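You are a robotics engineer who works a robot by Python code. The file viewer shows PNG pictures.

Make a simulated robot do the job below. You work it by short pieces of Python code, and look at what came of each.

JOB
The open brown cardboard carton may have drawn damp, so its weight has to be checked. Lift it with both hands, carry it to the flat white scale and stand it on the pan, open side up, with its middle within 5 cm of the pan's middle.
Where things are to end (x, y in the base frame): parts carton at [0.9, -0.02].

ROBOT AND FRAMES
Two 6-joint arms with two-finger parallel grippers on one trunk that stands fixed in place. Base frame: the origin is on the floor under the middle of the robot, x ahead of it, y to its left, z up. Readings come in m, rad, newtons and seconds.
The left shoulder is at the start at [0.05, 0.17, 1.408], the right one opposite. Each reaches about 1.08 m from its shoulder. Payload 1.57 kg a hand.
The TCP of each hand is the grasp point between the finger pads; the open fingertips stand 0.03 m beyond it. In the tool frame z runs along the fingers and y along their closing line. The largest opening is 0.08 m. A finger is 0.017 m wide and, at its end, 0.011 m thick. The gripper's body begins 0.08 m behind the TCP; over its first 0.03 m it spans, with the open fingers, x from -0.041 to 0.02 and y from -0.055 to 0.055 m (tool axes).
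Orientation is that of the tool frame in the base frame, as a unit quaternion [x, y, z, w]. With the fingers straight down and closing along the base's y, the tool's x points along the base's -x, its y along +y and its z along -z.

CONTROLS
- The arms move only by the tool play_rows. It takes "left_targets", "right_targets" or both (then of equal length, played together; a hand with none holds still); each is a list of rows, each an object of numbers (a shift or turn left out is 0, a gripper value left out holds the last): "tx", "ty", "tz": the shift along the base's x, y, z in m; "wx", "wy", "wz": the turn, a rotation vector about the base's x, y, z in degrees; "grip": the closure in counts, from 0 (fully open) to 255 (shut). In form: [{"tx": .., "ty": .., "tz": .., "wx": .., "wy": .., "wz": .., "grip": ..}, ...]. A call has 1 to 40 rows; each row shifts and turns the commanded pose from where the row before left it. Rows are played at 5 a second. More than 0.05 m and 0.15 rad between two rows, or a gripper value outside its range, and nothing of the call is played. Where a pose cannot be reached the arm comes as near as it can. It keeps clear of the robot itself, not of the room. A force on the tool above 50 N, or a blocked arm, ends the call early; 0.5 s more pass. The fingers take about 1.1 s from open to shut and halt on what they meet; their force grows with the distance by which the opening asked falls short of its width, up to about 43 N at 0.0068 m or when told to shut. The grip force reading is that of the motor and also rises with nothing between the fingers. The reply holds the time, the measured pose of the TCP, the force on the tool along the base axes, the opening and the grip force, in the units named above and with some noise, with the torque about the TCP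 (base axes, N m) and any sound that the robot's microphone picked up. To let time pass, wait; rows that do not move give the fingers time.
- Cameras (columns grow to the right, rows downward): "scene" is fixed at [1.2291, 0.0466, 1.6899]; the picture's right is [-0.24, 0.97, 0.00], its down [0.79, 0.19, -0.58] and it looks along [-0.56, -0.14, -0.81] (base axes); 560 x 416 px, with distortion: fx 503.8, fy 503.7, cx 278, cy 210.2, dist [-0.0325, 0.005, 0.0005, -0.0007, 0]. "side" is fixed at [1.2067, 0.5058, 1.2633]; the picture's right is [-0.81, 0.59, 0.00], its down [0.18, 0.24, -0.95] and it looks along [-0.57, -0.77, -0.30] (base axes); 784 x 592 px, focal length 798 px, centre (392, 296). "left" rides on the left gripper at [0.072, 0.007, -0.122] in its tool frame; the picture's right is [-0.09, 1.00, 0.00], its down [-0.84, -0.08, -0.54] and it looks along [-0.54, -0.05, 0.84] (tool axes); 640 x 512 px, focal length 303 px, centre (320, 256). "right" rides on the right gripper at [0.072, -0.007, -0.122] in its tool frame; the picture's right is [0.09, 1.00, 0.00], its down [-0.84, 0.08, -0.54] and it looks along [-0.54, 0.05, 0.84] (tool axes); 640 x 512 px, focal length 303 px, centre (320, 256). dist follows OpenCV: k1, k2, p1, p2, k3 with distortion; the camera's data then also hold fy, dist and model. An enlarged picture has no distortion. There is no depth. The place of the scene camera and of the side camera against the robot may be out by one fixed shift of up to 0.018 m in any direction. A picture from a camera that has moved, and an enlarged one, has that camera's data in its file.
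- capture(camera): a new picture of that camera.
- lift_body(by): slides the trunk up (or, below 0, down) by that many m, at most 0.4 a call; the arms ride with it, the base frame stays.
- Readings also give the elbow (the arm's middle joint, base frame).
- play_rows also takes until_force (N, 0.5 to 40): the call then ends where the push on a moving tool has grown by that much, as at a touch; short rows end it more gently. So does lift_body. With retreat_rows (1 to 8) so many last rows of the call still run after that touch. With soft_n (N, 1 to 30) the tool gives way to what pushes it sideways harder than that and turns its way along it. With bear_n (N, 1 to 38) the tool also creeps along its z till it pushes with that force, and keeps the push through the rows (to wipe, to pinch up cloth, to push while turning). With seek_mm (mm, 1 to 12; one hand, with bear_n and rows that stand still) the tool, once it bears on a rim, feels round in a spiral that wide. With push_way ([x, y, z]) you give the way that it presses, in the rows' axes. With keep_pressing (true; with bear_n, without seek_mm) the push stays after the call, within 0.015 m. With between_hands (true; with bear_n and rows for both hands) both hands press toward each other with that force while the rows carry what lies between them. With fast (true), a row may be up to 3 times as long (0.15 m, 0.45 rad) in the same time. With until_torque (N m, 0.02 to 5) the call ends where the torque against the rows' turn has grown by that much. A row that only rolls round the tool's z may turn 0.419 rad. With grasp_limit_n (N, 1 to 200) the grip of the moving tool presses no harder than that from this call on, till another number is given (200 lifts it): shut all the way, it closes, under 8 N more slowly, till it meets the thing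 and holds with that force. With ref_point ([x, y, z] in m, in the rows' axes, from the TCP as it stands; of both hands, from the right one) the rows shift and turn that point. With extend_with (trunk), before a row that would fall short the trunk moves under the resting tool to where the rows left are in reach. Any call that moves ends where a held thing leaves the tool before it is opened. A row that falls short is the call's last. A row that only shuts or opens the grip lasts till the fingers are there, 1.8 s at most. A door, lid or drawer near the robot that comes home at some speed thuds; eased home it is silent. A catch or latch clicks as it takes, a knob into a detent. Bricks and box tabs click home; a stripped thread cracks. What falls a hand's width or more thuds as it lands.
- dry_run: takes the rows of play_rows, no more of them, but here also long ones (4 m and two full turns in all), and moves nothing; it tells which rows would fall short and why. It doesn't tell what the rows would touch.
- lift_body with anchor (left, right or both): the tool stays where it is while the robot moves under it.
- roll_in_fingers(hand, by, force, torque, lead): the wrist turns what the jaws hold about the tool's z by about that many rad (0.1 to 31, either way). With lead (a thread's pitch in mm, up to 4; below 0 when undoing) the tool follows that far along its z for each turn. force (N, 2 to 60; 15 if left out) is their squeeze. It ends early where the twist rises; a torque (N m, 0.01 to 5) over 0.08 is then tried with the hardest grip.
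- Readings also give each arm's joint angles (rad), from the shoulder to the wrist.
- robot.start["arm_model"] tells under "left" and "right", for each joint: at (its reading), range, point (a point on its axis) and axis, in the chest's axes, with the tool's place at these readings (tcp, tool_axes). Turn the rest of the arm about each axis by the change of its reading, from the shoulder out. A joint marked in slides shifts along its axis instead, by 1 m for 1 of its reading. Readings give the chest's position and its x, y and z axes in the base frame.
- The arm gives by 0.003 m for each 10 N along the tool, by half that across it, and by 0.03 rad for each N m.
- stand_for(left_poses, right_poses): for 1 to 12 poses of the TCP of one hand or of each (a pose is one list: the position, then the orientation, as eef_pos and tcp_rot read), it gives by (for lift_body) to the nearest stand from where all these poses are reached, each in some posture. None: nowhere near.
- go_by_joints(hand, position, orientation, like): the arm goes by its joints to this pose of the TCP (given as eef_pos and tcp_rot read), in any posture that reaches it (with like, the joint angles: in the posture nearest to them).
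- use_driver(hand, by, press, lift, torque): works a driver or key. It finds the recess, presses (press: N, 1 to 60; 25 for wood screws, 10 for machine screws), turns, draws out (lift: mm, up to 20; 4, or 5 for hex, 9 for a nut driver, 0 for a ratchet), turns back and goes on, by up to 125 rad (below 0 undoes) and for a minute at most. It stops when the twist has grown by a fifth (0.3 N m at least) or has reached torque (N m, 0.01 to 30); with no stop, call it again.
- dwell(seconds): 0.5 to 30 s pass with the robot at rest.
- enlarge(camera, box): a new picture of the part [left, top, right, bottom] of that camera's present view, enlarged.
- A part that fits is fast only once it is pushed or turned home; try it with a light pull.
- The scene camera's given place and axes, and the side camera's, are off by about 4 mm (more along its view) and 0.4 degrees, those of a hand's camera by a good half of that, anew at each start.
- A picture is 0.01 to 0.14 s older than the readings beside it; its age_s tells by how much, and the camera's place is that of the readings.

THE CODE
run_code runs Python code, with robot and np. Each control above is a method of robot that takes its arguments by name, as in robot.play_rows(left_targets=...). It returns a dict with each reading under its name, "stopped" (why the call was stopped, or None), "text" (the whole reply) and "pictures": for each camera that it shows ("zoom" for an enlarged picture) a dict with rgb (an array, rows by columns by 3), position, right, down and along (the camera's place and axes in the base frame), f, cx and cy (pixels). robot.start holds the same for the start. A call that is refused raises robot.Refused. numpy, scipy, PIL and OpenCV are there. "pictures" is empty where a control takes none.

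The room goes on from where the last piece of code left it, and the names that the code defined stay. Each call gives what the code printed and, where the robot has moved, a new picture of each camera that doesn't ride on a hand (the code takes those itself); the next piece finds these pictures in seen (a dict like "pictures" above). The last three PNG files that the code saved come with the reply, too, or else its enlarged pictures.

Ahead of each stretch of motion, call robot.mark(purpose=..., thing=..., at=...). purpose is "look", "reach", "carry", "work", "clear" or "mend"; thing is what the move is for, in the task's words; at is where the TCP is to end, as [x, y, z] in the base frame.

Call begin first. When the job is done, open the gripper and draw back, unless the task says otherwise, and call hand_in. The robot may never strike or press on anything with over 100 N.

Request:
begin()

```text
The code runs in /workdir/runs/start0.
clock: 0.0
left_eef_pos: [0.7932, 0.1691, 1.1854]
left_tcp_rot: [0.0, 1.0, 0.001, 0.0]
left_ft_force: [-0.1, -0.1, -1.1]
left_moment: [-0.02, 0.02, -0.01]
left_grip_width: 0.08
left_finger_force: 0.0
left_joint angles: [0.0, 0.0, 0.154, 0.188, 0.0, -1.571, 0.0]
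left_elbow: [0.6943, 0.1676, 1.4059]
right_eef_pos: [0.655, -0.3818, 1.1859]
right_tcp_rot: [0.001, 1.0, 0.0, 0.001]
right_ft_force: [0.2, -0.3, -0.7]
right_moment: [-0.02, -0.01, 0.02]
right_grip_width: 0.0798
right_finger_force: 0.0
right_joint angles: [0.339, 0.0, 0.106, 0.133, 0.0, -1.571, -0.339]
right_elbow: [0.5607, -0.3496, 1.4092]
trunk travel left (down, up): [-0.913, 0.057]
chest position: [0.0006, 0.0005, 1.4071]
chest axes: [[1.0, 0.0, -0.0007], [0.0, 1.0, 0.0003], [0.0007, -0.0003, 1.0]]
at 0 s; pictures: scene, side
```

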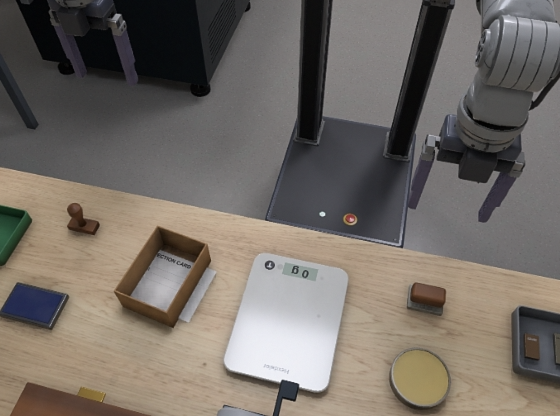

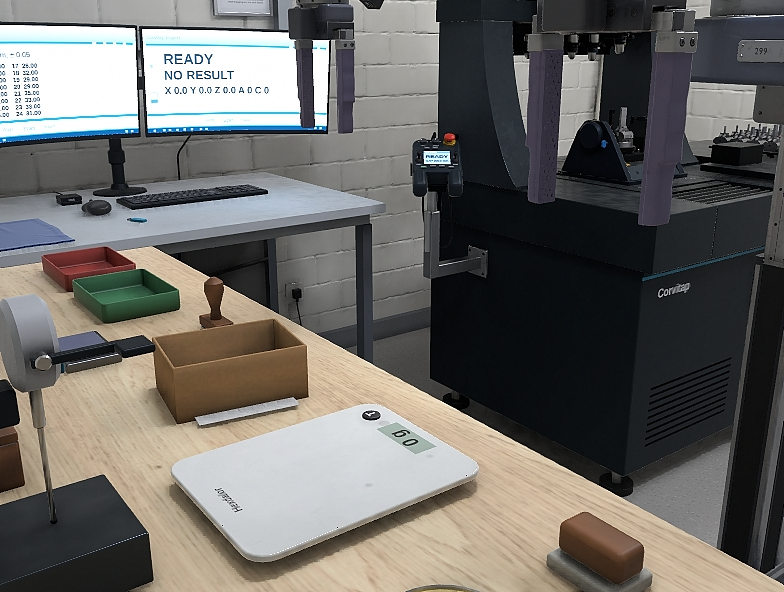

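```python
from PIL import Image
import json
S=robot.start
print(S.keys())
for k,v in S['pictures'].items():
    print(k,{a:(b if a!='rgb' else b.shape) for a,b in v.items()})
print(S['arm_model'])
z1=robot.enlarge(camera='scene',box=[100,210,240,340])
z2=robot.enlarge(camera='side',box=[130,290,330,440])
print(z1['text'],z2['text'])
for z in (z1,z2):
  for k,v in z['pictures'].items():
    print(k,{a:(b if a!='rgb' else b.shape) for a,b in v.items()})
```

```text
dict_keys(['stopped', 'text', 'clock', 'left_eef_pos', 'left_tcp_rot', 'left_ft_force', 'left_moment', 'left_grip_width', 'left_finger_force', 'left_joint angles', 'left_elbow', 'right_eef_pos', 'right_tcp_rot', 'right_ft_force', 'right_moment', 'right_grip_width', 'right_finger_force', 'right_joint angles', 'right_elbow', 'trunk travel left (down, up)', 'chest position', 'chest axes', 'pictures', 'arm_model'])
scene {'position': array([1.2291, 0.0466, 1.6899]), 'right': array([-0.2364,  0.9716,  0.    ]), 'down': array([ 0.7907,  0.1924, -0.5812]), 'along': array([-0.5647, -0.1374, -0.8138]), 'f': 503.8, 'cx': 278.0, 'cy': 210.2, 'fy': 503.7, 'dist': array([-0.0325,  0.005 ,  0.0005, -0.0007,  0.    ]), 'model': 'radial', 'age_s': 0.031, 'rgb': (416, 560, 3)}
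right {'position': array([ 0.5797, -0.3891,  1.3076]), 'right': array([-0.0918,  0.9958,  0.0013]), 'down': array([0.8374, 0.0764, 0.5412]), 'along': array([ 0.5389,  0.0507, -0.8409]), 'f': 303.3, 'cx': 320.0, 'cy': 256.0, 'age_s': 0.035, 'rgb': (512, 640, 3)}
left {'position': array([0.7209, 0.1772, 1.3083]), 'right': array([ 0.0923,  0.9957, -0.0013]), 'down': array([ 0.8371, -0.0769,  0.5415]), 'along': array([ 0.5391, -0.0511, -0.8406]), 'f': 303.3, 'cx': 320.0, 'cy': 256.0, 'age_s': 0.02, 'rgb': (512, 640, 3)}
side {'position': array([1.2067, 0.5058, 1.2633]), 'right': array([-0.8055,  0.5926,  0.    ]), 'down': array([ 0.1776,  0.2414, -0.954 ]), 'along': array([-0.5653, -0.7685, -0.2997]), 'f': 797.7, 'cx': 392.0, 'cy': 296.0, 'age_s': 0.04, 'rgb': (592, 784, 3)}
{'left': {'at': [0.0, 0.0, 0.15429, 0.18815, 0.0, -1.5708, 0.0], 'range': [[-1.8675, 1.8675], [0.0, 0.0], [0.0, 0.24435], [0.0, 0.24435], [-2.86234, 2.86234], [-2.00713, 2.00713], [-3.00197, 3.00197]], 'point': [[0.049, 0.1704, -0.1093], [0.049, 0.1704, 0.0007], [0.4833, 0.1704, 0.001], [0.6915, 0.1704, 0.0011], [0.6915, 0.1704, 0.0011], [0.7915, 0.1704, 0.0012], [0.7916, 0.1704, -0.0638]], 'axis': [[-0.0007, 0.0003, 1.0], [0.0, 0.0, 0.0], [1.0, 0.0, 0.0007], [1.0, 0.0, 0.0007], [-1.0, 0.0, -0.0007], [0.0, -1.0, 0.0002], [-0.0007, 0.0002, 1.0]], 'slides': [False, False, True, True, False, False, False], 'tcp': [0.7917, 0.1704, -0.2188], 'tool_axes': [[-1.0, 0.0, -0.0007], [0.0, 1.0, -0.0002], [0.0007, -0.0002, -1.0]]}, 'right': {'at': [0.33772, 0.0, 0.10664, 0.13299, 0.0, -1.5708, -0.33772], 'range': [[-1.8675, 1.8675], [0.0, 0.0], [0.0, 0.24435], [0.0, 0.24435], [-2.86234, 2.86234], [-2.00713, 2.00713], [-3.00197, 3.00197]], 'point': [[0.049, -0.1696, -0.1092], [0.049, -0.1696, 0.0008], [0.4137, -0.2977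, 0.0011], [0.558, -0.3484, 0.0012], [0.558, -0.3484, 0.0012], [0.6523, -0.3815, 0.0013], [0.6524, -0.3815, -0.0637]], 'axis': [[0.0007, -0.0003, -1.0], [0.0, 0.0, 0.0], [0.9435, -0.3314, 0.0008], [0.9435, -0.3314, 0.0008], [0.9435, -0.3314, 0.0008], [-0.3314, -0.9435, 0.0001], [0.0007, -0.0003, -1.0]], 'slides': [False, False, True, True, False, False, False], 'tcp': [0.6525, -0.3816, -0.2187], 'tool_axes': [[-1.0, 0.0, -0.0007], [0.0, 1.0, -0.0003], [0.0007, -0.0003, -1.0]]}}
3.16 times; it has an f, cx and cy of its own 3.92 times; it has an f, cx and cy of its own
zoom {'position': array([1.2291, 0.0466, 1.6899]), 'right': array([-0.2364,  0.9716,  0.    ]), 'down': array([ 0.7907,  0.1924, -0.5812]), 'along': array([-0.5647, -0.1374, -0.8138]), 'f': 1594.1, 'cx': 623.0, 'cy': 0.7, 'age_s': 0.031, 'rgb': (414, 560, 3)}
zoom {'position': array([1.2067, 0.5058, 1.2633]), 'right': array([-0.8055,  0.5926,  0.    ]), 'down': array([ 0.1776,  0.2414, -0.954 ]), 'along': array([-0.5653, -0.7685, -0.2997]), 'f': 3127.1, 'cx': 1027.0, 'cy': 25.5, 'age_s': 0.04, 'rgb': (592, 784, 3)}
at 0 s; pictures: 002_zoom.png, 003_zoom.png
```

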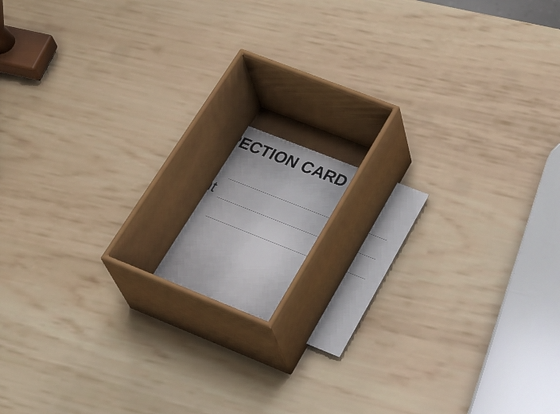

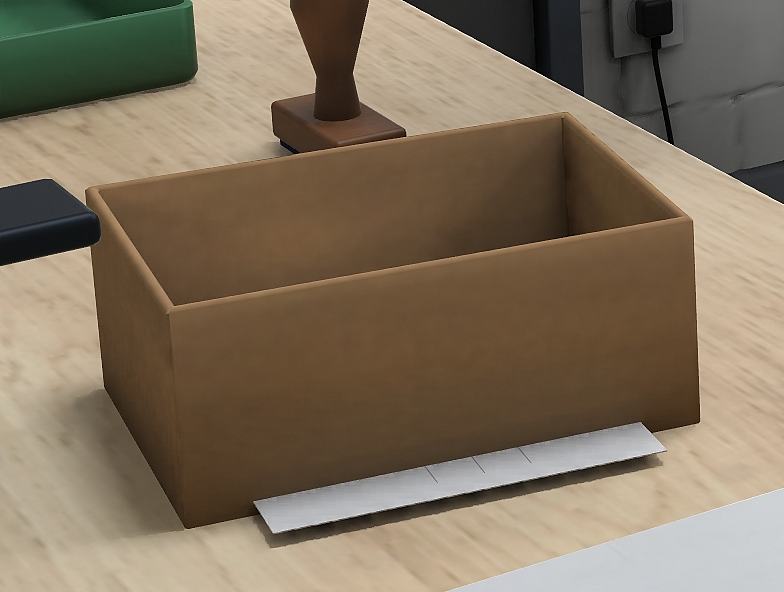

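```python
import cv2
def ray(c,u,v):
    if 'dist' in c:
        K=np.array([[c['f'],0,c['cx']],[0,c.get('fy',c['f']),c['cy']],[0,0,1]])
        x,y=cv2.undistortPoints(np.array([[[u,v]]],float),K,np.array(c['dist']))[0,0]
    else:
        x=(u-c['cx'])/c['f'];y=(v-c['cy'])/c['f']
    d=np.array(c['along'])+x*np.array(c['right'])+y*np.array(c['down'])
    return np.array(c['position']),d/np.linalg.norm(d)
def tri(obs):
    A=np.zeros((3,3));b=np.zeros(3);R=[]
    for c,u,v in obs:
        o,d=ray(c,u,v);M=np.eye(3)-np.outer(d,d);A+=M;b+=M@o;R.append((o,M))
    p=np.linalg.solve(A,b)
    return p,[round(float(np.linalg.norm(M@(p-o))),4) for o,M in R]
def onz(c,u,v,z):
    o,d=ray(c,u,v);return o+d*(z-o[2])/d[2]
def proj(c,p):
    q=np.array(p)-c['position'];x=q@c['right']/(q@c['along']);y=q@c['down']/(q@c['along'])
    if 'dist' in c:
        k1,k2,p1,p2,k3=c['dist'];r2=x*x+y*y;s=1+k1*r2+k2*r2*r2
        x,y=x*s+2*p1*x*y+p2*(r2+2*x*x),y*s+p1*(r2+2*y*y)+2*p2*x*y
    return np.array([c['cx']+c['f']*x,c['cy']+c.get('fy',c['f'])*y])
np.set_printoptions(precision=4,suppress=True)
A=z1['pictures']['zoom'];B=z2['pictures']['zoom']
pts={'top far-right(+x,-y)':((102,258),(86,188)),'top +x,+y':((274,331),(170,311)),'top -x,+y':((400,106),(692,218)),'top -x,-y':((242,49),(567,112)),'bot +x,+y':((291,374),(186,529)),'bot -x,+y':((411,162),(700,423)),'card +x':((339,358),(273,533)),'card -x':((429,193),(667,449))}
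for k,(a,b) in pts.items():
    print(k,*tri([(A,*a),(B,*b)]))
Image.fromarray(S['pictures']['left']['rgb']).save('l.png')
Image.fromarray(S['pictures']['right']['rgb']).save('r.png')
z3=robot.enlarge(camera='scene',box=[180,236,400,416])
Image.fromarray(z3['pictures']['zoom']['rgb']).save('z3.png')
```

```text
top far-right(+x,-y) [ 0.9402 -0.2919  0.9648] [0.0014, 0.0014]
top +x,+y [ 0.9561 -0.1938  0.9652] [0.0021, 0.0021]
top -x,+y [ 0.8188 -0.1749  0.9642] [0.0019, 0.0019]
top -x,-y [ 0.8046 -0.2704  0.9647] [0.0019, 0.0019]
bot +x,+y [ 0.9549 -0.1968  0.9049] [0.0012, 0.0012]
bot -x,+y [ 0.8186 -0.1754  0.9043] [0.0023, 0.0023]
card +x [ 0.9415 -0.1745  0.9085] [0.0017, 0.0017]
card -x [ 0.8379 -0.1585  0.9086] [0.0017, 0.0017]
at 0 s; pictures: l.png, r.png, z3.png
```

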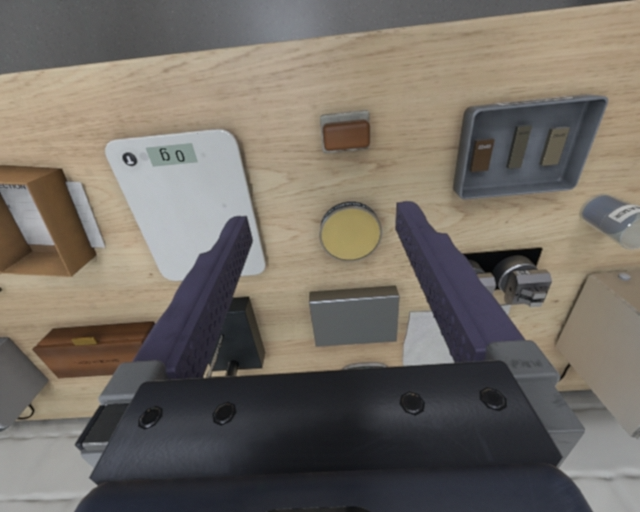

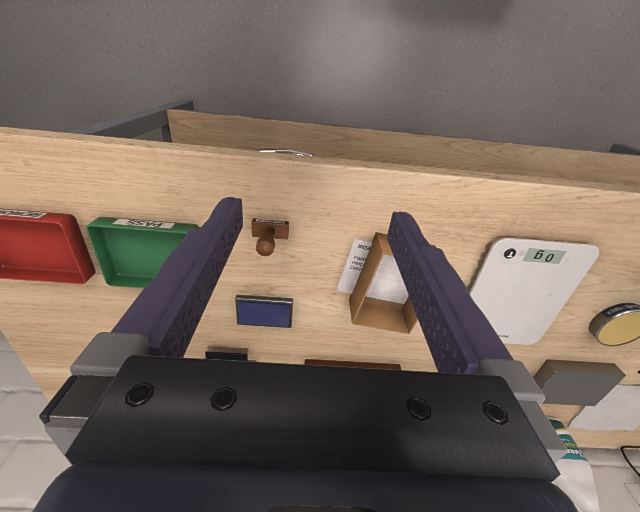

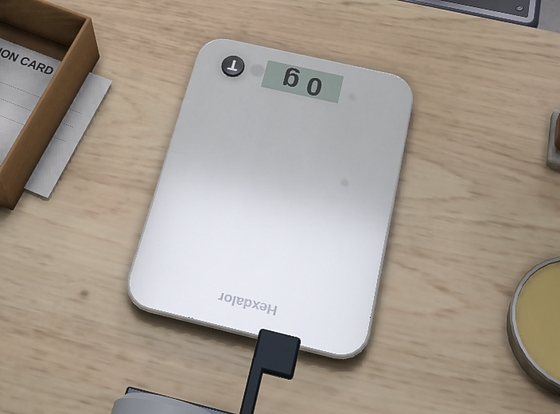

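```python
zl=robot.enlarge(camera='left',box=[0,155,150,285])['pictures']['zoom']
zr=robot.enlarge(camera='right',box=[315,220,465,340])['pictures']['zoom']
zs=robot.enlarge(camera='left',box=[80,115,300,291])['pictures']['zoom']
```

```text
at 0 s; pictures: 005_zoom.png, 006_zoom.png, 007_zoom.png
```

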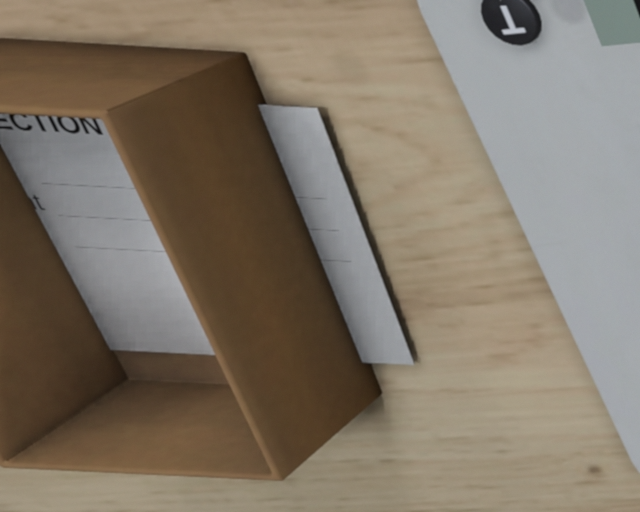

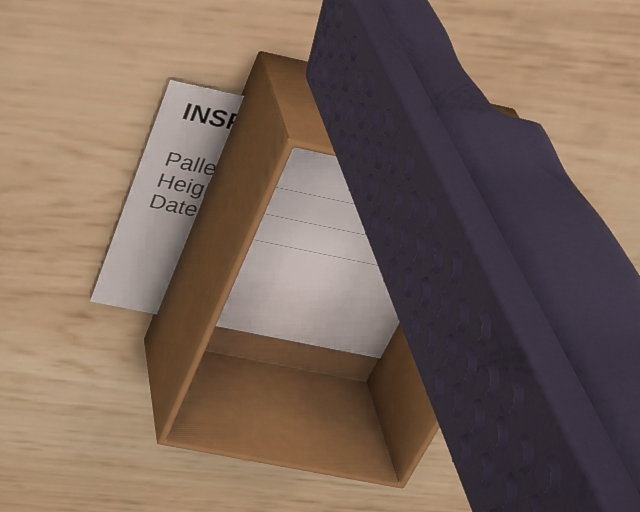

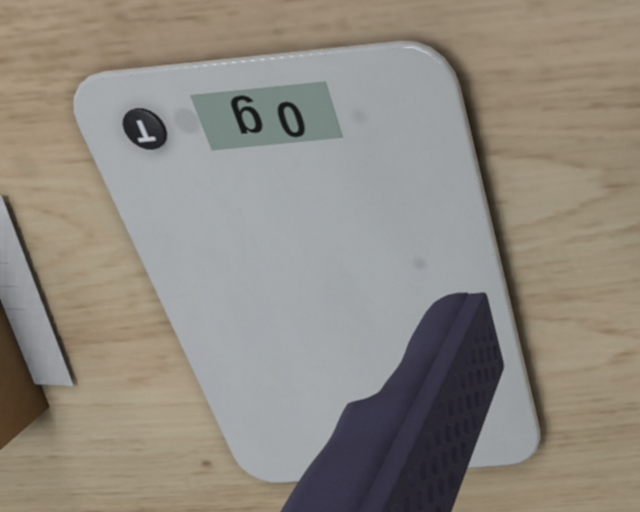

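```python
g1=robot.enlarge(camera='scene',box=[330,0,560,230])['pictures']['zoom']
g2=robot.enlarge(camera='side',box=[230,0,430,150])['pictures']['zoom']
g3=robot.enlarge(camera='side',box=[0,280,240,460])['pictures']['zoom']
```

```text
at 0 s; pictures: 008_zoom.png, 009_zoom.png, 010_zoom.png
```

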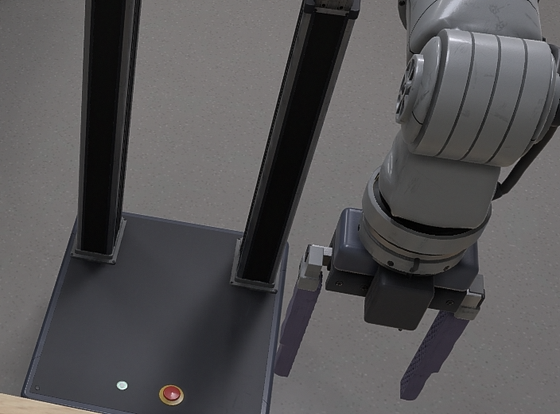

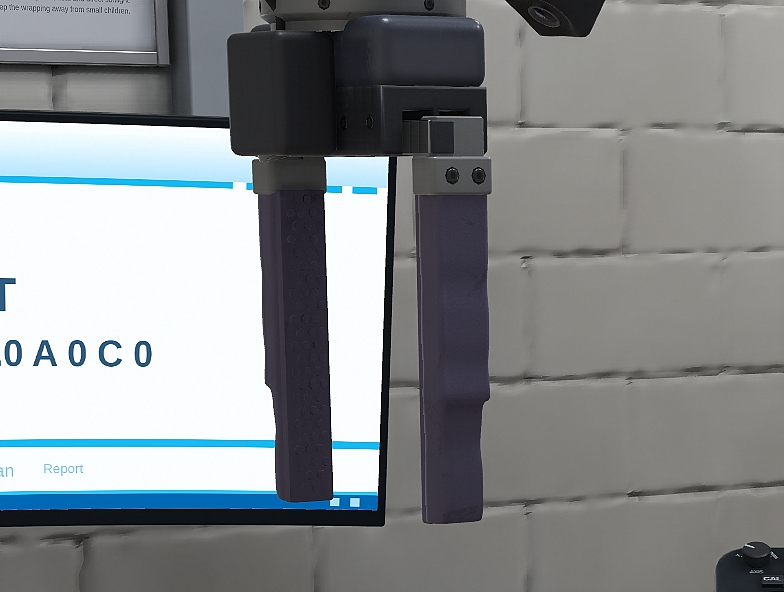

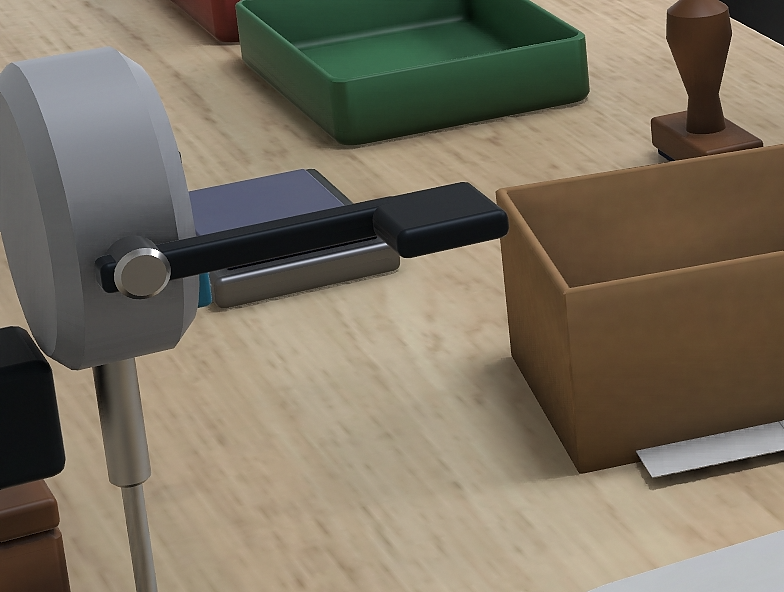

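```python
from scipy.optimize import least_squares
from scipy.spatial.transform import Rotation as Rot
Z3=z3['pictures']['zoom'];SD=S['pictures']['side'];SC=S['pictures']['scene']
# observations: (camname, cam, point key, u, v)
obs=[('scene',A,(1,-1,1),102,258),('scene',A,(1,1,1),274,331),('scene',A,(-1,1,1),400,106),('scene',A,(-1,-1,1),242,49),('scene',A,(1,1,0),291,374),('scene',A,(-1,1,0),411,162),('scene',A,(1,-1,0),130,306),
('side',B,(1,-1,1),86,188),('side',B,(1,1,1),170,311),('side',B,(-1,1,1),692,218),('side',B,(-1,-1,1),567,112),('side',B,(1,1,0),186,529),('side',B,(-1,1,0),700,423),('side',B,(1,-1,0),104,388),
('left',zl,(-1,1,1),107,111),('left',zl,(-1,1,0),246,53),('left',zl,(1,1,0),382,395),('left',zl,(1,1,1),281,480),('left',zl,(1,-1,1),-2,466),
('right',zr,(-1,-1,0),260,51),('right',zr,(-1,-1,1),289,138),('right',zr,(1,-1,0),145,341),('right',zr,(1,-1,1),158,443),('right',zr,(1,1,1),404,488),('right',zr,(-1,1,0),514,108),
('left',zs,'d1',191,95),('left',zs,'d2',326,82),('left',zs,'d3',343,137),('left',zs,'d4',212,150),('left',zs,'T',145,129),('left',zs,'spot',420,263),
('scene',Z3,'d1',267,60),('scene',Z3,'d2',343,75),('scene',Z3,'d3',338,103),('scene',Z3,'d4',261,87),('scene',Z3,'T',233,66),('scene',Z3,'spot',345,183),
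('side',SD,'d1',394,419),('side',SD,'d2',436,446),('side',SD,'d3',416,454),('side',SD,'d4',377,428),('side',SD,'T',371,415),('side',SD,'spot',373,483),
('scene',A,'c1',339,358),('side',B,'c1',273,533),('left',zl,'c1',414,364),('scene',A,'c2',429,193),('side',B,'c2',667,449),('left',zl,'c2',319,108)]
keys=['d1','d2','d3','d4','T','spot','c1','c2']
cams=['scene','side','left','right']
def corr(c,dp,dw):
    R=Rot.from_rotvec(dw).as_matrix();c2=dict(c)
    c2['position']=c['position']+dp
    for k in('right','down','along'):c2[k]=R@c[k]
    return c2
def unpack(x):
    box=x[:7];sh=x[7:10];cp={n:x[10+6*i:16+6*i] for i,n in enumerate(cams)};P={k:x[34+3*i:37+3*i] for i,k in enumerate(keys)}
    return box,sh,cp,P
def corner(box,k):
    cx,cy,z0,yaw,L,W,H=box
    return np.array([cx,cy,z0])+Rot.from_euler('z',yaw).apply([k[0]*L/2,k[1]*W/2,k[2]*H])
def fixc(x,n,c):
    box,sh,cp,P=unpack(x)
    return corr(c,cp[n][:3]+(sh if n in('scene','side') else 0),cp[n][3:])
Rr=Rot.from_quat(S['right_tcp_rot']);pr=np.array(S['right_eef_pos']);Rl=Rot.from_quat(S['left_tcp_rot']);pl=np.array(S['left_eef_pos'])
known=[('side',g2,pr+Rr.apply([0,0.0455,0.03]),452,521),('side',g2,pr+Rr.apply([0,-0.0455,0.03]),304,500),('side',SD,pl+Rl.apply([0,0.0455,0.03]),654,223),('side',SD,pl+Rl.apply([0,-0.0455,0.03]),541,201)]
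def res(x):
    box,sh,cp,P=unpack(x);r=[]
    for n,c,k,u,v in obs:
        p=P[k] if isinstance(k,str) else corner(box,k)
        r+=list((proj(fixc(x,n,c),p)-[u,v])/(1.0 if c is SD else 2.0))
    for n,c,p,u,v in known:
        r+=list((proj(fixc(x,n,c),p)-[u,v])/(c['f']*0.0018))
    r+=list(sh/0.01)
    for n in cams:
        s=1 if n in('scene','side') else .55
        r+=list(cp[n][:3]/(0.003*s))+list(cp[n][3:]/(np.radians(.3)*s))
    return np.array(r)
x0=np.r_[.88,-.233,.904,-.146,.14,.1,.06,np.zeros(27),np.concatenate([tri([(c,u,v) for n,c,kk,u,v in obs if kk==k])[0] for k in keys])]
sol=least_squares(res,x0);X=sol.x;box,sh,cp,P=unpack(X)
cov=np.linalg.inv(sol.jac.T@sol.jac)
print('box',box,np.degrees(box[3]),'sd',np.sqrt(np.diag(cov))[:7]);print(sh,cp);print(P);print(np.sqrt(np.mean(sol.fun**2)),np.abs(sol.fun).max())
zp=np.mean([P[k][2] for k in('d1','d2','d3','d4','spot')]);print('pan z',zp)
Zc=fixc(X,'scene',Z3)
for uv in[(193,62),(129,282),(225,39),(392,74),(412,100),(371,336),(150,313),(338,358)]:print(uv,onz(Zc,*uv,zp))
print('lever',tri([(Zc,298,338),(fixc(X,'side',g3),505,210)]),tri([(Zc,261,330),(fixc(X,'side',g3),468,183)]))
print('stamp',tri([(fixc(X,'scene',SC),74,208),(fixc(X,'side',SD),213,279)]))
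```

```text
box [ 0.87   -0.243   0.8975 -0.1562  0.1398  0.0997  0.0596] -8.948148836146482 sd [0.0013 0.0014 0.0014 0.0026 0.0006 0.0005 0.0004]
[-0.002  -0.0028  0.0003] {'scene': array([-0.0006, -0.0006,  0.0048, -0.0004,  0.0032,  0.0005]), 'side': array([ 0.0004,  0.0003, -0.0047, -0.0002, -0.0002, -0.0036]), 'left': array([-0.0012, -0.001 , -0.0004,  0.0003,  0.0024,  0.0004]), 'right': array([ 0.0013,  0.001 ,  0.0006,  0.0018, -0.0007, -0.0005])}
{'d1': array([ 0.7905, -0.0504,  0.9172]), 'd2': array([0.7899, 0.0095, 0.9154]), 'd3': array([0.8133, 0.0098, 0.9151]), 'd4': array([ 0.8134, -0.0496,  0.916 ]), 'T': array([ 0.8018, -0.0752,  0.9163]), 'spot': array([0.8741, 0.0287, 0.9162]), 'c1': array([ 0.9331, -0.1824,  0.9009]), 'c2': array([ 0.8289, -0.1655,  0.9015])}
0.554687400134849 1.5870339685793022
pan z 0.915978125824318
(193, 62) [ 0.8055 -0.1063  0.916 ]
(129, 282) [ 0.9832 -0.103   0.916 ]
(225, 39) [ 0.7795 -0.0874  0.916 ]
(392, 74) [0.7793 0.0456 0.916 ]
(412, 100) [0.7979 0.0641 0.916 ]
(371, 336) [0.9799 0.0654 0.916 ]
(150, 313) [ 1.0002 -0.0828  0.916 ]
(338, 358) [0.9993 0.0467 0.916 ]
lever (array([1.0405, 0.0233, 1.0747]), [0.0002, 0.0002]) (array([1.0409, 0.0031, 1.0745]), [0.0, 0.0])
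stamp (array([ 0.8   , -0.4356,  0.969 ]), [0.0009, 0.0009])
at 0 s; pictures: none, as the robot has not moved
```

```python
R0=Rot.from_quat([0,1,0,0])
def pose(c,yaw,side,s,lean,zw,out=0,half=0.048):
    Rz=Rot.from_euler('z',yaw)
    R=Rz*Rot.from_euler('x',-side*out,degrees=True)*Rot.from_euler('y',-lean,degrees=True)*R0
    p=np.array([c[0],c[1],0])+Rz.apply([s,side*half,0])
    p[2]=zw+0.22*R.apply([0,0,1])[2]
    return p,R
def row(a,b,grip=None):
    d=b[0]-a[0];w=np.degrees((b[1]*a[1].inv()).as_rotvec())
    r=dict(tx=float(d[0]),ty=float(d[1]),tz=float(d[2]),wx=float(w[0]),wy=float(w[1]),wz=float(w[2]))
    if grip is not None:r['grip']=float(grip)
    return r
L0=(pl,Rl);Rr0=(pr,Rr)
zw=1.4056
for sl,ll,sr,lr in[(-0.03,15,0.025,0),(-0.02,20,0.02,5),(0,15,0,15),(0.03,15,-0.03,20),(-0.04,15,0.04,15)]:
    l1=pose(box[:2],box[3],1,sl,ll,zw);r1=pose(box[:2],box[3],-1,sr,lr,zw)
    l2=pose([.9,-.02],0,1,sl,ll,zw);r2=pose([.9,-.02],0,-1,sr,lr,zw)
    d=robot.dry_run(left_targets=[row(L0,l1,128),row(l1,l2,255)],right_targets=[row(Rr0,r1,128),row(r1,r2,255)])
    print((sl,ll,sr,lr),d['text'],'\n')
print(d.keys())
```

```text
(-0.03, 15, 0.025, 0) right hand would fall short: row 2 (row 2: joint 2, 3 at its end (1 is at the shoulder); short by 0.024 m and 0.017 rad; no clear posture reaches the last pose from here; with extend_with the robot looks for a place from which the rows are in reach) 

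(-0.02, 20, 0.02, 5) left hand would fall short: row 1 (row 1: the arm can't take that pose from this posture; short by 0.31 m and 0.314 rad; another posture of the arm reaches the last pose; with extend_with the robot looks for a place from which the rows are in reach) 

(0, 15, 0, 15) every row is in reach 

(0.03, 15, -0.03, 20) left hand would fall short: row 1 (row 1: joint 2, 3 at its end (1 is at the shoulder); short by 0.007 m and 0.0 rad; another posture of the arm reaches the last pose; with extend_with the robot looks for a place from which the rows are in reach)
right hand would fall short: row 1 (row 1: the arm can't take that pose from this posture; short by 0.169 m and 0.314 rad; another posture of the arm reaches the last pose; with extend_with the robot looks for a place from which the rows are in reach) 

(-0.04, 15, 0.04, 15) every row is in reach 

dict_keys(['stopped', 'text', 'every row is in reach', 'pictures'])
at 0 s; pictures: scene, side
```

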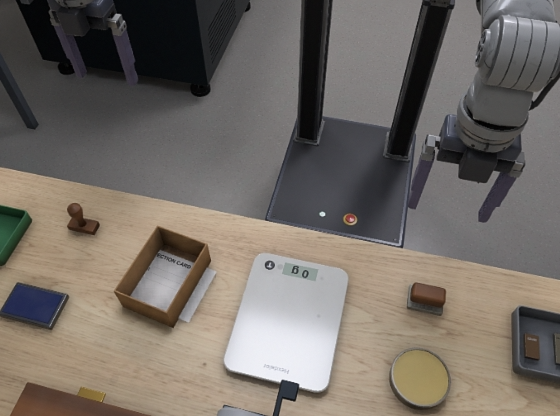

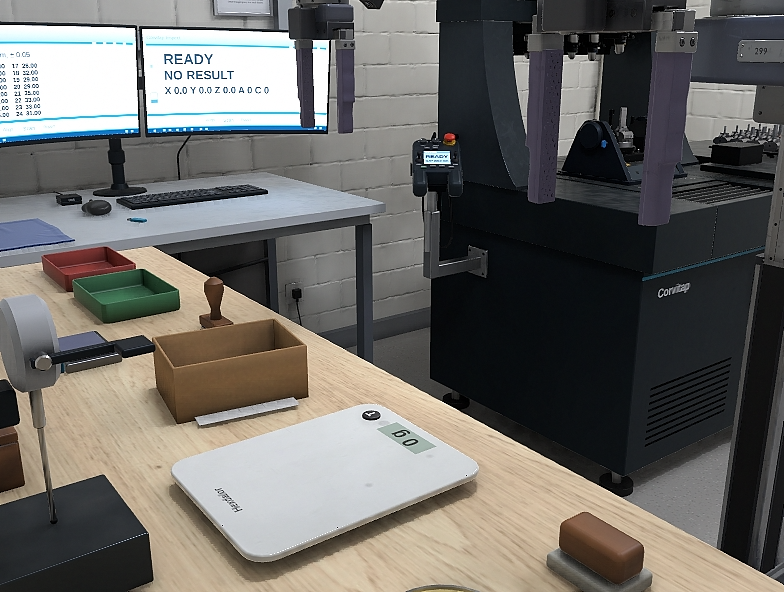

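```python
for half in(0.048,0.04,0.03,0.01):
    l1=pose(box[:2],box[3],1,0,15,zw,half=half);r1=pose(box[:2],box[3],-1,0,15,zw,half=half)
    d=robot.dry_run(left_targets=[row(L0,l1,128)],right_targets=[row(Rr0,r1,128)])
    print(half,d['text'],'\n')
for dz in(-0.02,-0.05,-0.1,-0.25):
    d=robot.dry_run(left_targets=[dict(tz=dz)],right_targets=[dict(tz=dz)])
    print(dz,d['text'],'\n')
def P7(p):return [float(v) for v in np.r_[p[0],p[1].as_quat()]]
zg=0.955+0.2125
print(robot.stand_for(left_poses=[P7(pose(box[:2],box[3],1,-0.035,15,zg))],right_poses=[P7(pose(box[:2],box[3],-1,0.035,15,zg))])['text'])
g4=robot.enlarge(camera='side',box=[480,0,784,230])['pictures']['zoom']
g5=robot.enlarge(camera='scene',box=[20,0,160,104])['pictures']['zoom']
G1=fixc(X,'scene',g1)
for n,uv,z in[('wrist L cap',(405,88),1.407),('wrist R',(553,115),1.407),('flange L',(360,212),1.305),('flange R',(490,235),1.305),('body L front',(331,262),1.295),('body L back',(343,209),1.295),('body R front',(472,290),1.295),('slider L',(304,250),1.27),('slider R',(486,292),1.27),('nose L',(368,300),1.295),('nose R',(425,312),1.295)]:
    print(n,onz(G1,*uv,z)-pl)
```

```text
0.048 every row is in reach 

0.04 every row is in reach 

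0.03 left hand would fall short: row 1 (row 1: the arm would meet the other arm; short by 0.012 m and 0.017 rad; another posture of the arm reaches the last pose; with extend_with the robot looks for a place from which the rows are in reach) 

0.01 left hand would fall short: row 1 (row 1: the arm would meet the other arm; short by 0.041 m and 0.035 rad; another posture of the arm reaches the last pose; with extend_with the robot looks for a place from which the rows are in reach)
right hand would fall short: row 1 (row 1: the arm would meet the other arm; short by 0.018 m and 0.017 rad; another posture of the arm reaches the last pose; with extend_with the robot looks for a place from which the rows are in reach) 

-0.02 left hand would fall short: row 1 (row 1: the arm can't take that pose from this posture; short by 0.02 m and 0.0 rad; no clear posture reaches the last pose from here; with extend_with the robot looks for a place from which the rows are in reach)
right hand would fall short: row 1 (row 1: the arm can't take that pose from this posture; short by 0.02 m and 0.0 rad; no clear posture reaches the last pose from here; with extend_with the robot looks for a place from which the rows are in reach) 

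-0.05 left hand would fall short: row 1 (row 1: the arm can't take that pose from this posture; short by 0.049 m and 0.0 rad; the last pose is in reach with the trunk moved by -0.05 m; with extend_with the robot looks for a place from which the rows are in reach)
right hand would fall short: row 1 (row 1: the arm can't take that pose from this posture; short by 0.049 m and 0.0 rad; the last pose is in reach with the trunk moved by -0.05 m; with extend_with the robot looks for a place from which the rows are in reach) 

-0.1 left hand would fall short: row 1 (row 1: the arm can't take that pose from this posture; short by 0.099 m and 0.0 rad; the last pose is in reach with the trunk moved by -0.1 m; with extend_with the robot looks for a place from which the rows are in reach)
right hand would fall short: row 1 (row 1: the arm can't take that pose from this posture; short by 0.099 m and 0.0 rad; the last pose is in reach with the trunk moved by -0.1 m; with extend_with the robot looks for a place from which the rows are in reach) 

-0.25 left hand would fall short: row 1 (row 1: the arm can't take that pose from this posture; short by 0.249 m and 0.0 rad; the last pose is in reach with the trunk moved by -0.25 m; with extend_with the robot looks for a place from which the rows are in reach)
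right hand would fall short: row 1 (row 1: the arm can't take that pose from this posture; short by 0.249 m and 0.0 rad; the last pose is in reach with the trunk moved by -0.25 m; with extend_with the robot looks for a place from which the rows are in reach) 

by: None
wrist L cap [ 0.0071 -0.0364  0.2216]
wrist R [0.0119 0.0364 0.2216]
flange L [-0.0097 -0.031   0.1196]
flange R [-0.0081  0.0466  0.1196]
body L front [ 0.0274 -0.0443  0.1096]
body L back [-0.0213 -0.0393  0.1096]
body R front [0.0305 0.0385 0.1096]
slider L [-0.0046 -0.0569  0.0846]
slider R [0.005  0.0573 0.0846]
nose L [ 0.0532 -0.0214  0.1096]
nose R [0.0547 0.0112 0.1096]
at 0 s; pictures: scene, side, 026_zoom.png, 027_zoom.png
```

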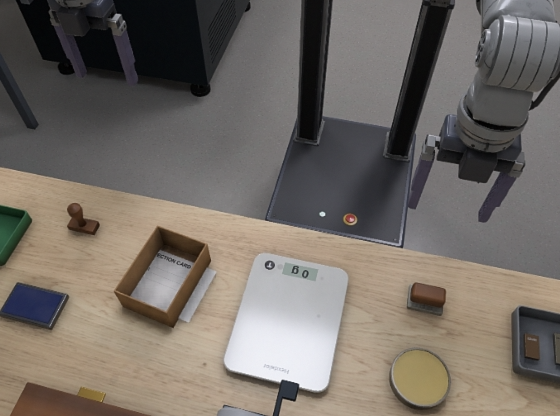

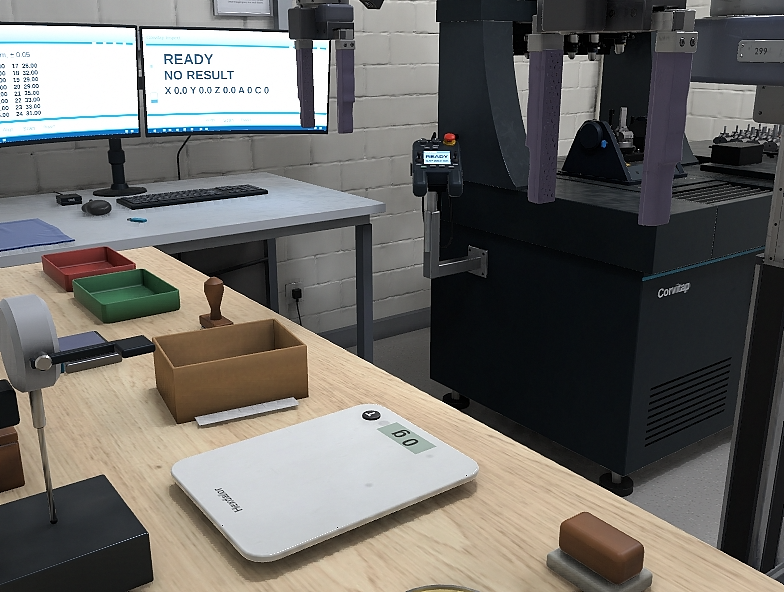

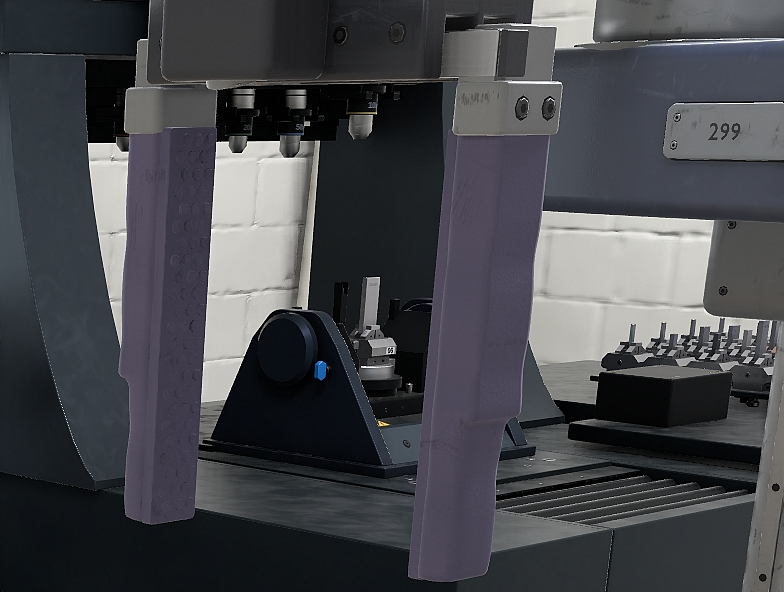

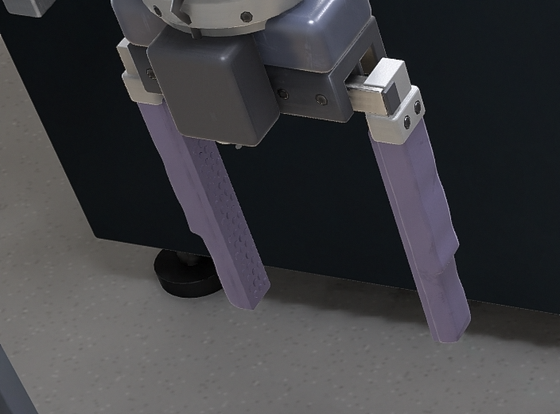

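```python
from scipy.spatial.transform import Slerp
def ease(n):
    t=np.arange(n+1)/n;return 0.5-0.5*np.cos(np.pi*t)
def path(a,b,n,g0=None,g1=None):
    sl=Slerp([0,1],Rot.concatenate([a[1],b[1]]));zw_=a[0][2]-0.22*a[1].apply([0,0,1])[2];ps=[]
    for t in ease(n):
        R=sl(min(max(t,0),1));p=a[0]*(1-t)+b[0]*t;p[2]=zw_+0.22*R.apply([0,0,1])[2];ps.append((p,R))
    e=ease(n)
    return [row(ps[i],ps[i+1],None if g1 is None else round(g0+(g1-g0)*min(1,e[i+1]*2))) for i in range(n)],ps[-1]
for st in(0,0.02,-0.02):
  for half in(0.0485,0.042,0.038,0.034):
    l1=pose(box[:2],box[3],1,st,15,zw,half=half);r1=pose(box[:2],box[3],-1,-st,15,zw,half=half)
    l2=pose([.9,-.02],0,1,st,15,zw,half=half);r2=pose([.9,-.02],0,-1,-st,15,zw,half=half)
    a,la=path(L0,l1,14,0,140);b,ra=path(Rr0,r1,14,0,140)
    a2,_=path(la,l2,12);b2,_=path(ra,r2,12)
    d=robot.dry_run(left_targets=a+a2,right_targets=b+b2)
    print(st,half,d['text'][:400],'\n')
zg=zw-0.25
print(robot.stand_for(left_poses=[P7(pose(box[:2],box[3],1,0,15,zg))],right_poses=[P7(pose(box[:2],box[3],-1,0,15,zg))])['text'])
```

```text
0 0.0485 every row is in reach 

0 0.042 every row is in reach 

0 0.038 every row is in reach 

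0 0.034 every row is in reach 

0.02 0.0485 every row is in reach 

0.02 0.042 every row is in reach 

0.02 0.038 every row is in reach 

0.02 0.034 every row is in reach 

-0.02 0.0485 every row is in reach 

-0.02 0.042 every row is in reach 

-0.02 0.038 every row is in reach 

-0.02 0.034 every row is in reach 

by: None
at 0 s; pictures: scene, side
```

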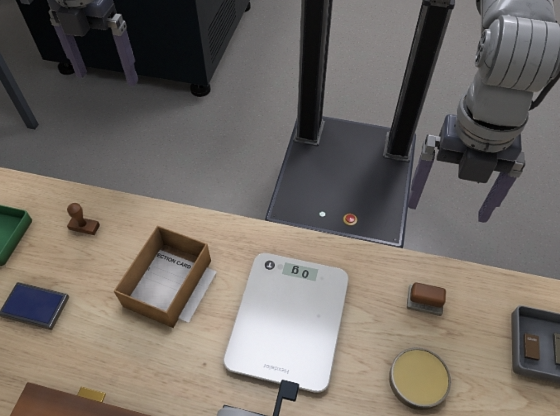

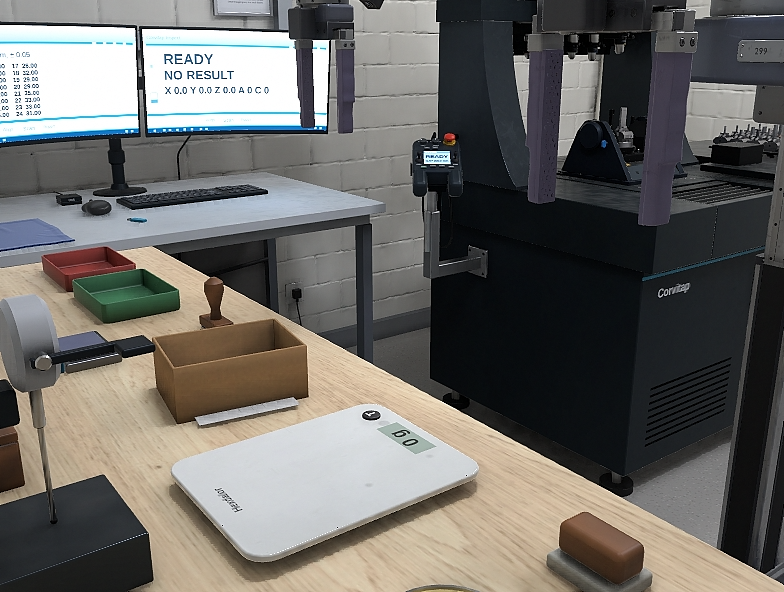

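```python
for dz in(0,-0.05,-0.1,-0.2,-0.24,-0.25,-0.3):
    a=robot.stand_for(left_poses=[P7((pl+[0,0,dz],Rl))])['text']
    b=robot.stand_for(left_poses=[P7(pose(box[:2],box[3],1,0,15,zw+dz))])['text']
    c=robot.stand_for(right_poses=[P7(pose(box[:2],box[3],-1,0,15,zw+dz))])['text']
    d=robot.stand_for(left_poses=[P7(pose(box[:2],box[3],1,0,15,zw+dz))],right_poses=[P7(pose(box[:2],box[3],-1,0,15,zw+dz))])['text']
    print(dz,a,b,c,d)
```

```text
0 by: None by: None by: None by: None
-0.05 by: None by: None by: None by: None
-0.1 by: None by: None by: None by: None
-0.2 by: None by: None by: None by: None
-0.24 by: None by: None by: None by: None
-0.25 by: None by: None by: None by: None
-0.3 by: None by: None by: None by: None
at 0 s; pictures: scene, side
```

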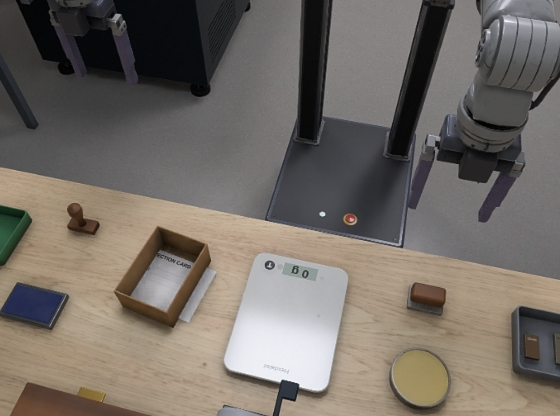

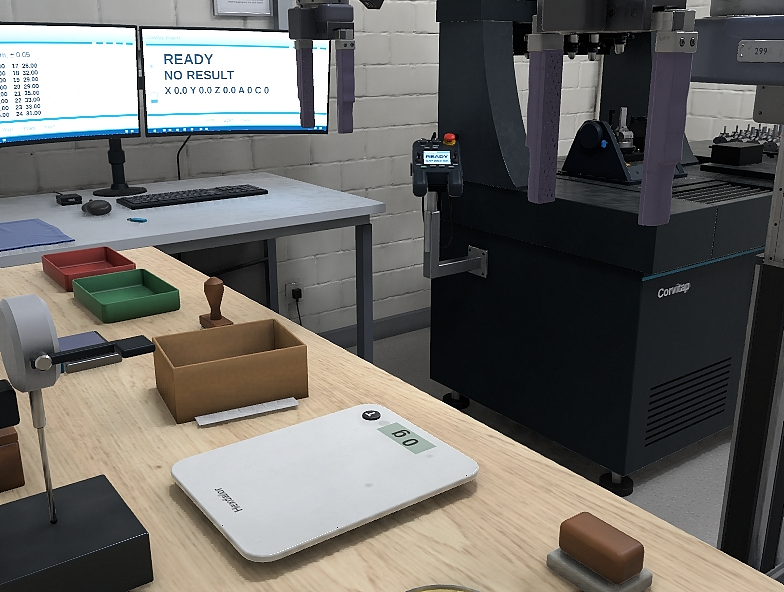

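```python
HALF=0.0485;ST=0.02
l1=pose(box[:2],box[3],1,ST,15,zw,half=HALF);r1=pose(box[:2],box[3],-1,-ST,15,zw,half=HALF)
a,la=path(L0,l1,14,0,140);b,ra=path(Rr0,r1,14,0,140)
robot.mark(purpose='reach',thing='open brown cardboard carton',at=[float(r1[0][0]),float(r1[0][1]),0.953])
m1=robot.play_rows(left_targets=a,right_targets=b)
print(m1['text']);print(P7(la),P7(ra))
hl=robot.capture(camera='left')['pictures']['left'];hr=robot.capture(camera='right')['pictures']['right']
Image.fromarray(hl['rgb']).save('l.png');Image.fromarray(hr['rgb']).save('r.png')
```

```text
clock: 2.6
left_eef_pos: [0.8401, 0.0027, 1.1875]
left_tcp_rot: [0.034, 0.998, -0.006, 0.055]
left_ft_force: [0.1, -0.4, -0.3]
left_moment: [0.0, 0.0, 0.02]
left_grip_width: 0.0365
left_finger_force: 0.0
left_joint angles: [-0.208, 0.0, 0.175, 0.206, -0.009, -1.457, 0.141]
left_elbow: [0.7173, 0.0308, 1.4088]
left hand out of reach, approached as far as the arm can: row 7 (row 7: the arm can't take that pose from this posture; short by 0.022 m and 0.017 rad)
right_eef_pos: [0.7489, -0.335, 1.188]
right_tcp_rot: [0.038, 0.997, -0.004, 0.064]
right_ft_force: [0.6, -0.2, 0.2]
right_moment: [0.0, 0.0, -0.03]
right_grip_width: 0.0363
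right_finger_force: 0.3
right_joint angles: [0.237, 0.0, 0.131, 0.157, 0.017, -1.443, -0.164]
right_elbow: [0.6217, -0.3068, 1.4066]
left joints allow a turn about the tool's z of: [3.142, -2.793]
right joints allow a turn about the tool's z of: [3.142, -2.793]
trunk travel left (down, up): [-0.913, 0.057]
chest position: [0.0007, 0.0002, 1.4071]
chest axes: [[1.0, 0.0, -0.0008], [0.0, 1.0, 0.0005], [0.0008, -0.0005, 1.0]]
[0.8973363831471111, -0.19818014136768392, 1.192895878216845, 0.07734062659366145, 0.9884236645399755, -0.0101820866560297, 0.13012844411117405] [0.8427357677178802, -0.2877779805980428, 1.1933958782172849, 0.07734062659366146, 0.9884236645399755, -0.010182086656029701, 0.1301284441111741]
at 3 s; pictures: scene, side, l.png, r.png
```

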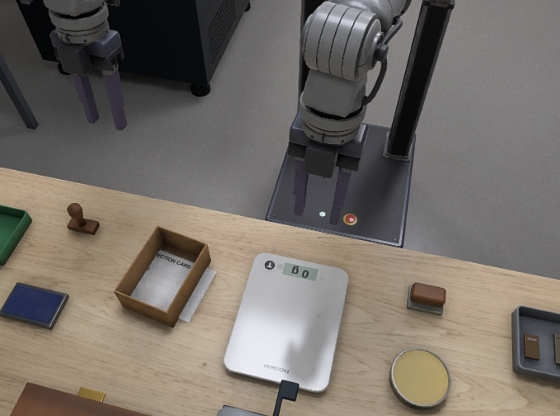

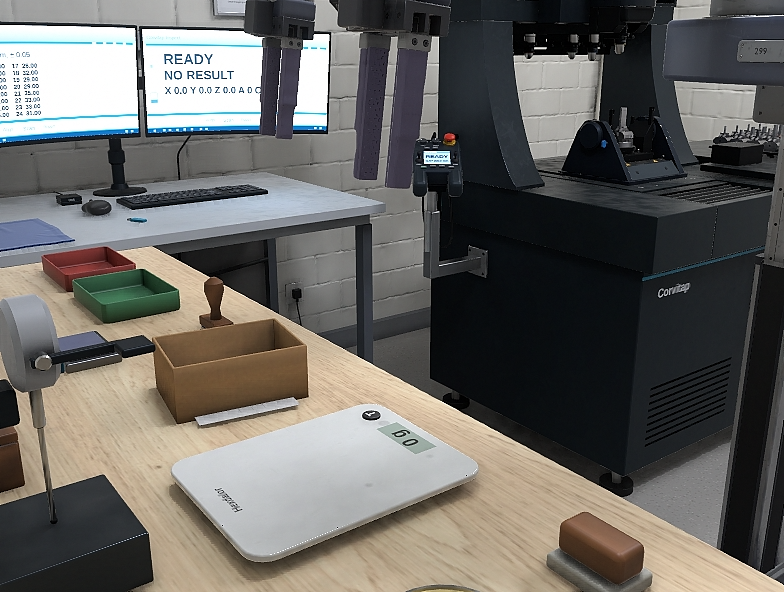

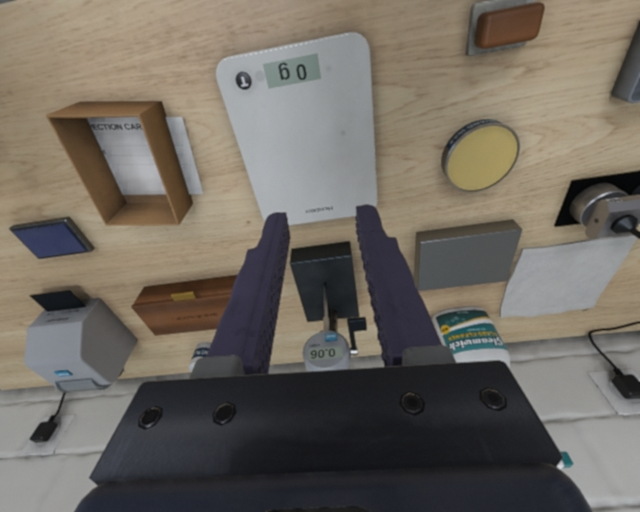

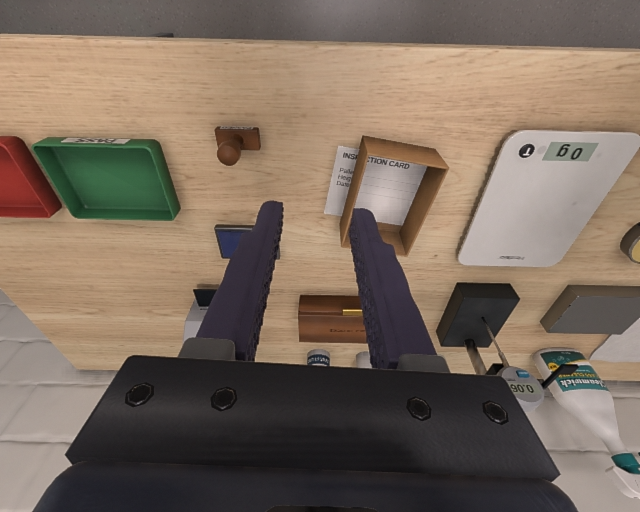

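```python
def cur(m,h):return (np.array(m[h+'_eef_pos']),Rot.from_quat(m[h+'_tcp_rot']))
Lc=cur(m1,'left');Rc=cur(m1,'right')
for h,c,t in(('left',Lc,l1),('right',Rc,r1)):
  for dz in(-0.004,-0.003,-0.002,-0.0015,-0.001,-0.0005,0,0.0005,0.001,0.0015,0.002,0.003,0.004):
    a,_=path(c,t,12);a[0]['tz']+=dz
    d=robot.dry_run(**{h+'_targets':a})
    print(h,dz,d['text'][:150])
zl2=robot.enlarge(camera='left',box=[40,90,220,234])['pictures']['zoom']
zr2=robot.enlarge(camera='right',box=[300,125,475,265])['pictures']['zoom']
```

```text
left -0.004 left hand would fall short: row 1 (row 1: the arm can't take that pose from this posture; short by 0.003 m and 0.0 rad; no clear posture reaches the l
left -0.003 every row is in reach
left -0.002 every row is in reach
left -0.0015 every row is in reach
left -0.001 every row is in reach
left -0.0005 every row is in reach
left 0 left hand would fall short: row 8 (row 8: joint 3 at its end (1 is at the shoulder); short by 0.009 m and 0.0 rad; no clear posture reaches the last p
left 0.0005 left hand would fall short: row 4 (row 4: the arm can't take that pose from this posture; short by 0.022 m and 0.017 rad; no clear posture reaches the
left 0.001 left hand would fall short: row 2 (row 2: the arm can't take that pose from this posture; short by 0.01 m and 0.0 rad; no clear posture reaches the la
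left 0.0015 left hand would fall short: row 1 (row 1: the arm can't take that pose from this posture; short by 0.003 m and 0.0 rad; no clear posture reaches the l
left 0.002 left hand would fall short: row 1 (row 1: the arm can't take that pose from this posture; short by 0.004 m and 0.0 rad; no clear posture reaches the l
left 0.003 left hand would fall short: row 1 (row 1: the arm can't take that pose from this posture; short by 0.005 m and 0.0 rad; no clear posture reaches the l
left 0.004 left hand would fall short: row 1 (row 1: the arm can't take that pose from this posture; short by 0.006 m and 0.0 rad; no clear posture reaches the l
right -0.004 right hand would fall short: row 1 (row 1: the arm can't take that pose from this posture; short by 0.005 m and 0.0 rad; no clear posture reaches the 
right -0.003 right hand would fall short: row 1 (row 1: the arm can't take that pose from this posture; short by 0.004 m and 0.0 rad; no clear posture reaches the 
right -0.002 right hand would fall short: row 5 (row 5: the arm can't take that pose from this posture; short by 0.007 m and 0.017 rad; no clear posture reaches th
right -0.0015 every row is in reach
right -0.001 every row is in reach
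right -0.0005 every row is in reach
right 0 every row is in reach
right 0.0005 every row is in reach
right 0.001 every row is in reach
right 0.0015 every row is in reach
right 0.002 every row is in reach
right 0.003 right hand would fall short: row 2 (row 2: the arm can't take that pose from this posture; short by 0.006 m and 0.0 rad; no clear posture reaches the 
right 0.004 right hand would fall short: row 1 (row 1: the arm can't take that pose from this posture; short by 0.004 m and 0.0 rad; no clear posture reaches the
at 3 s; pictures: scene, side, 102_zoom.png, 103_zoom.png
```

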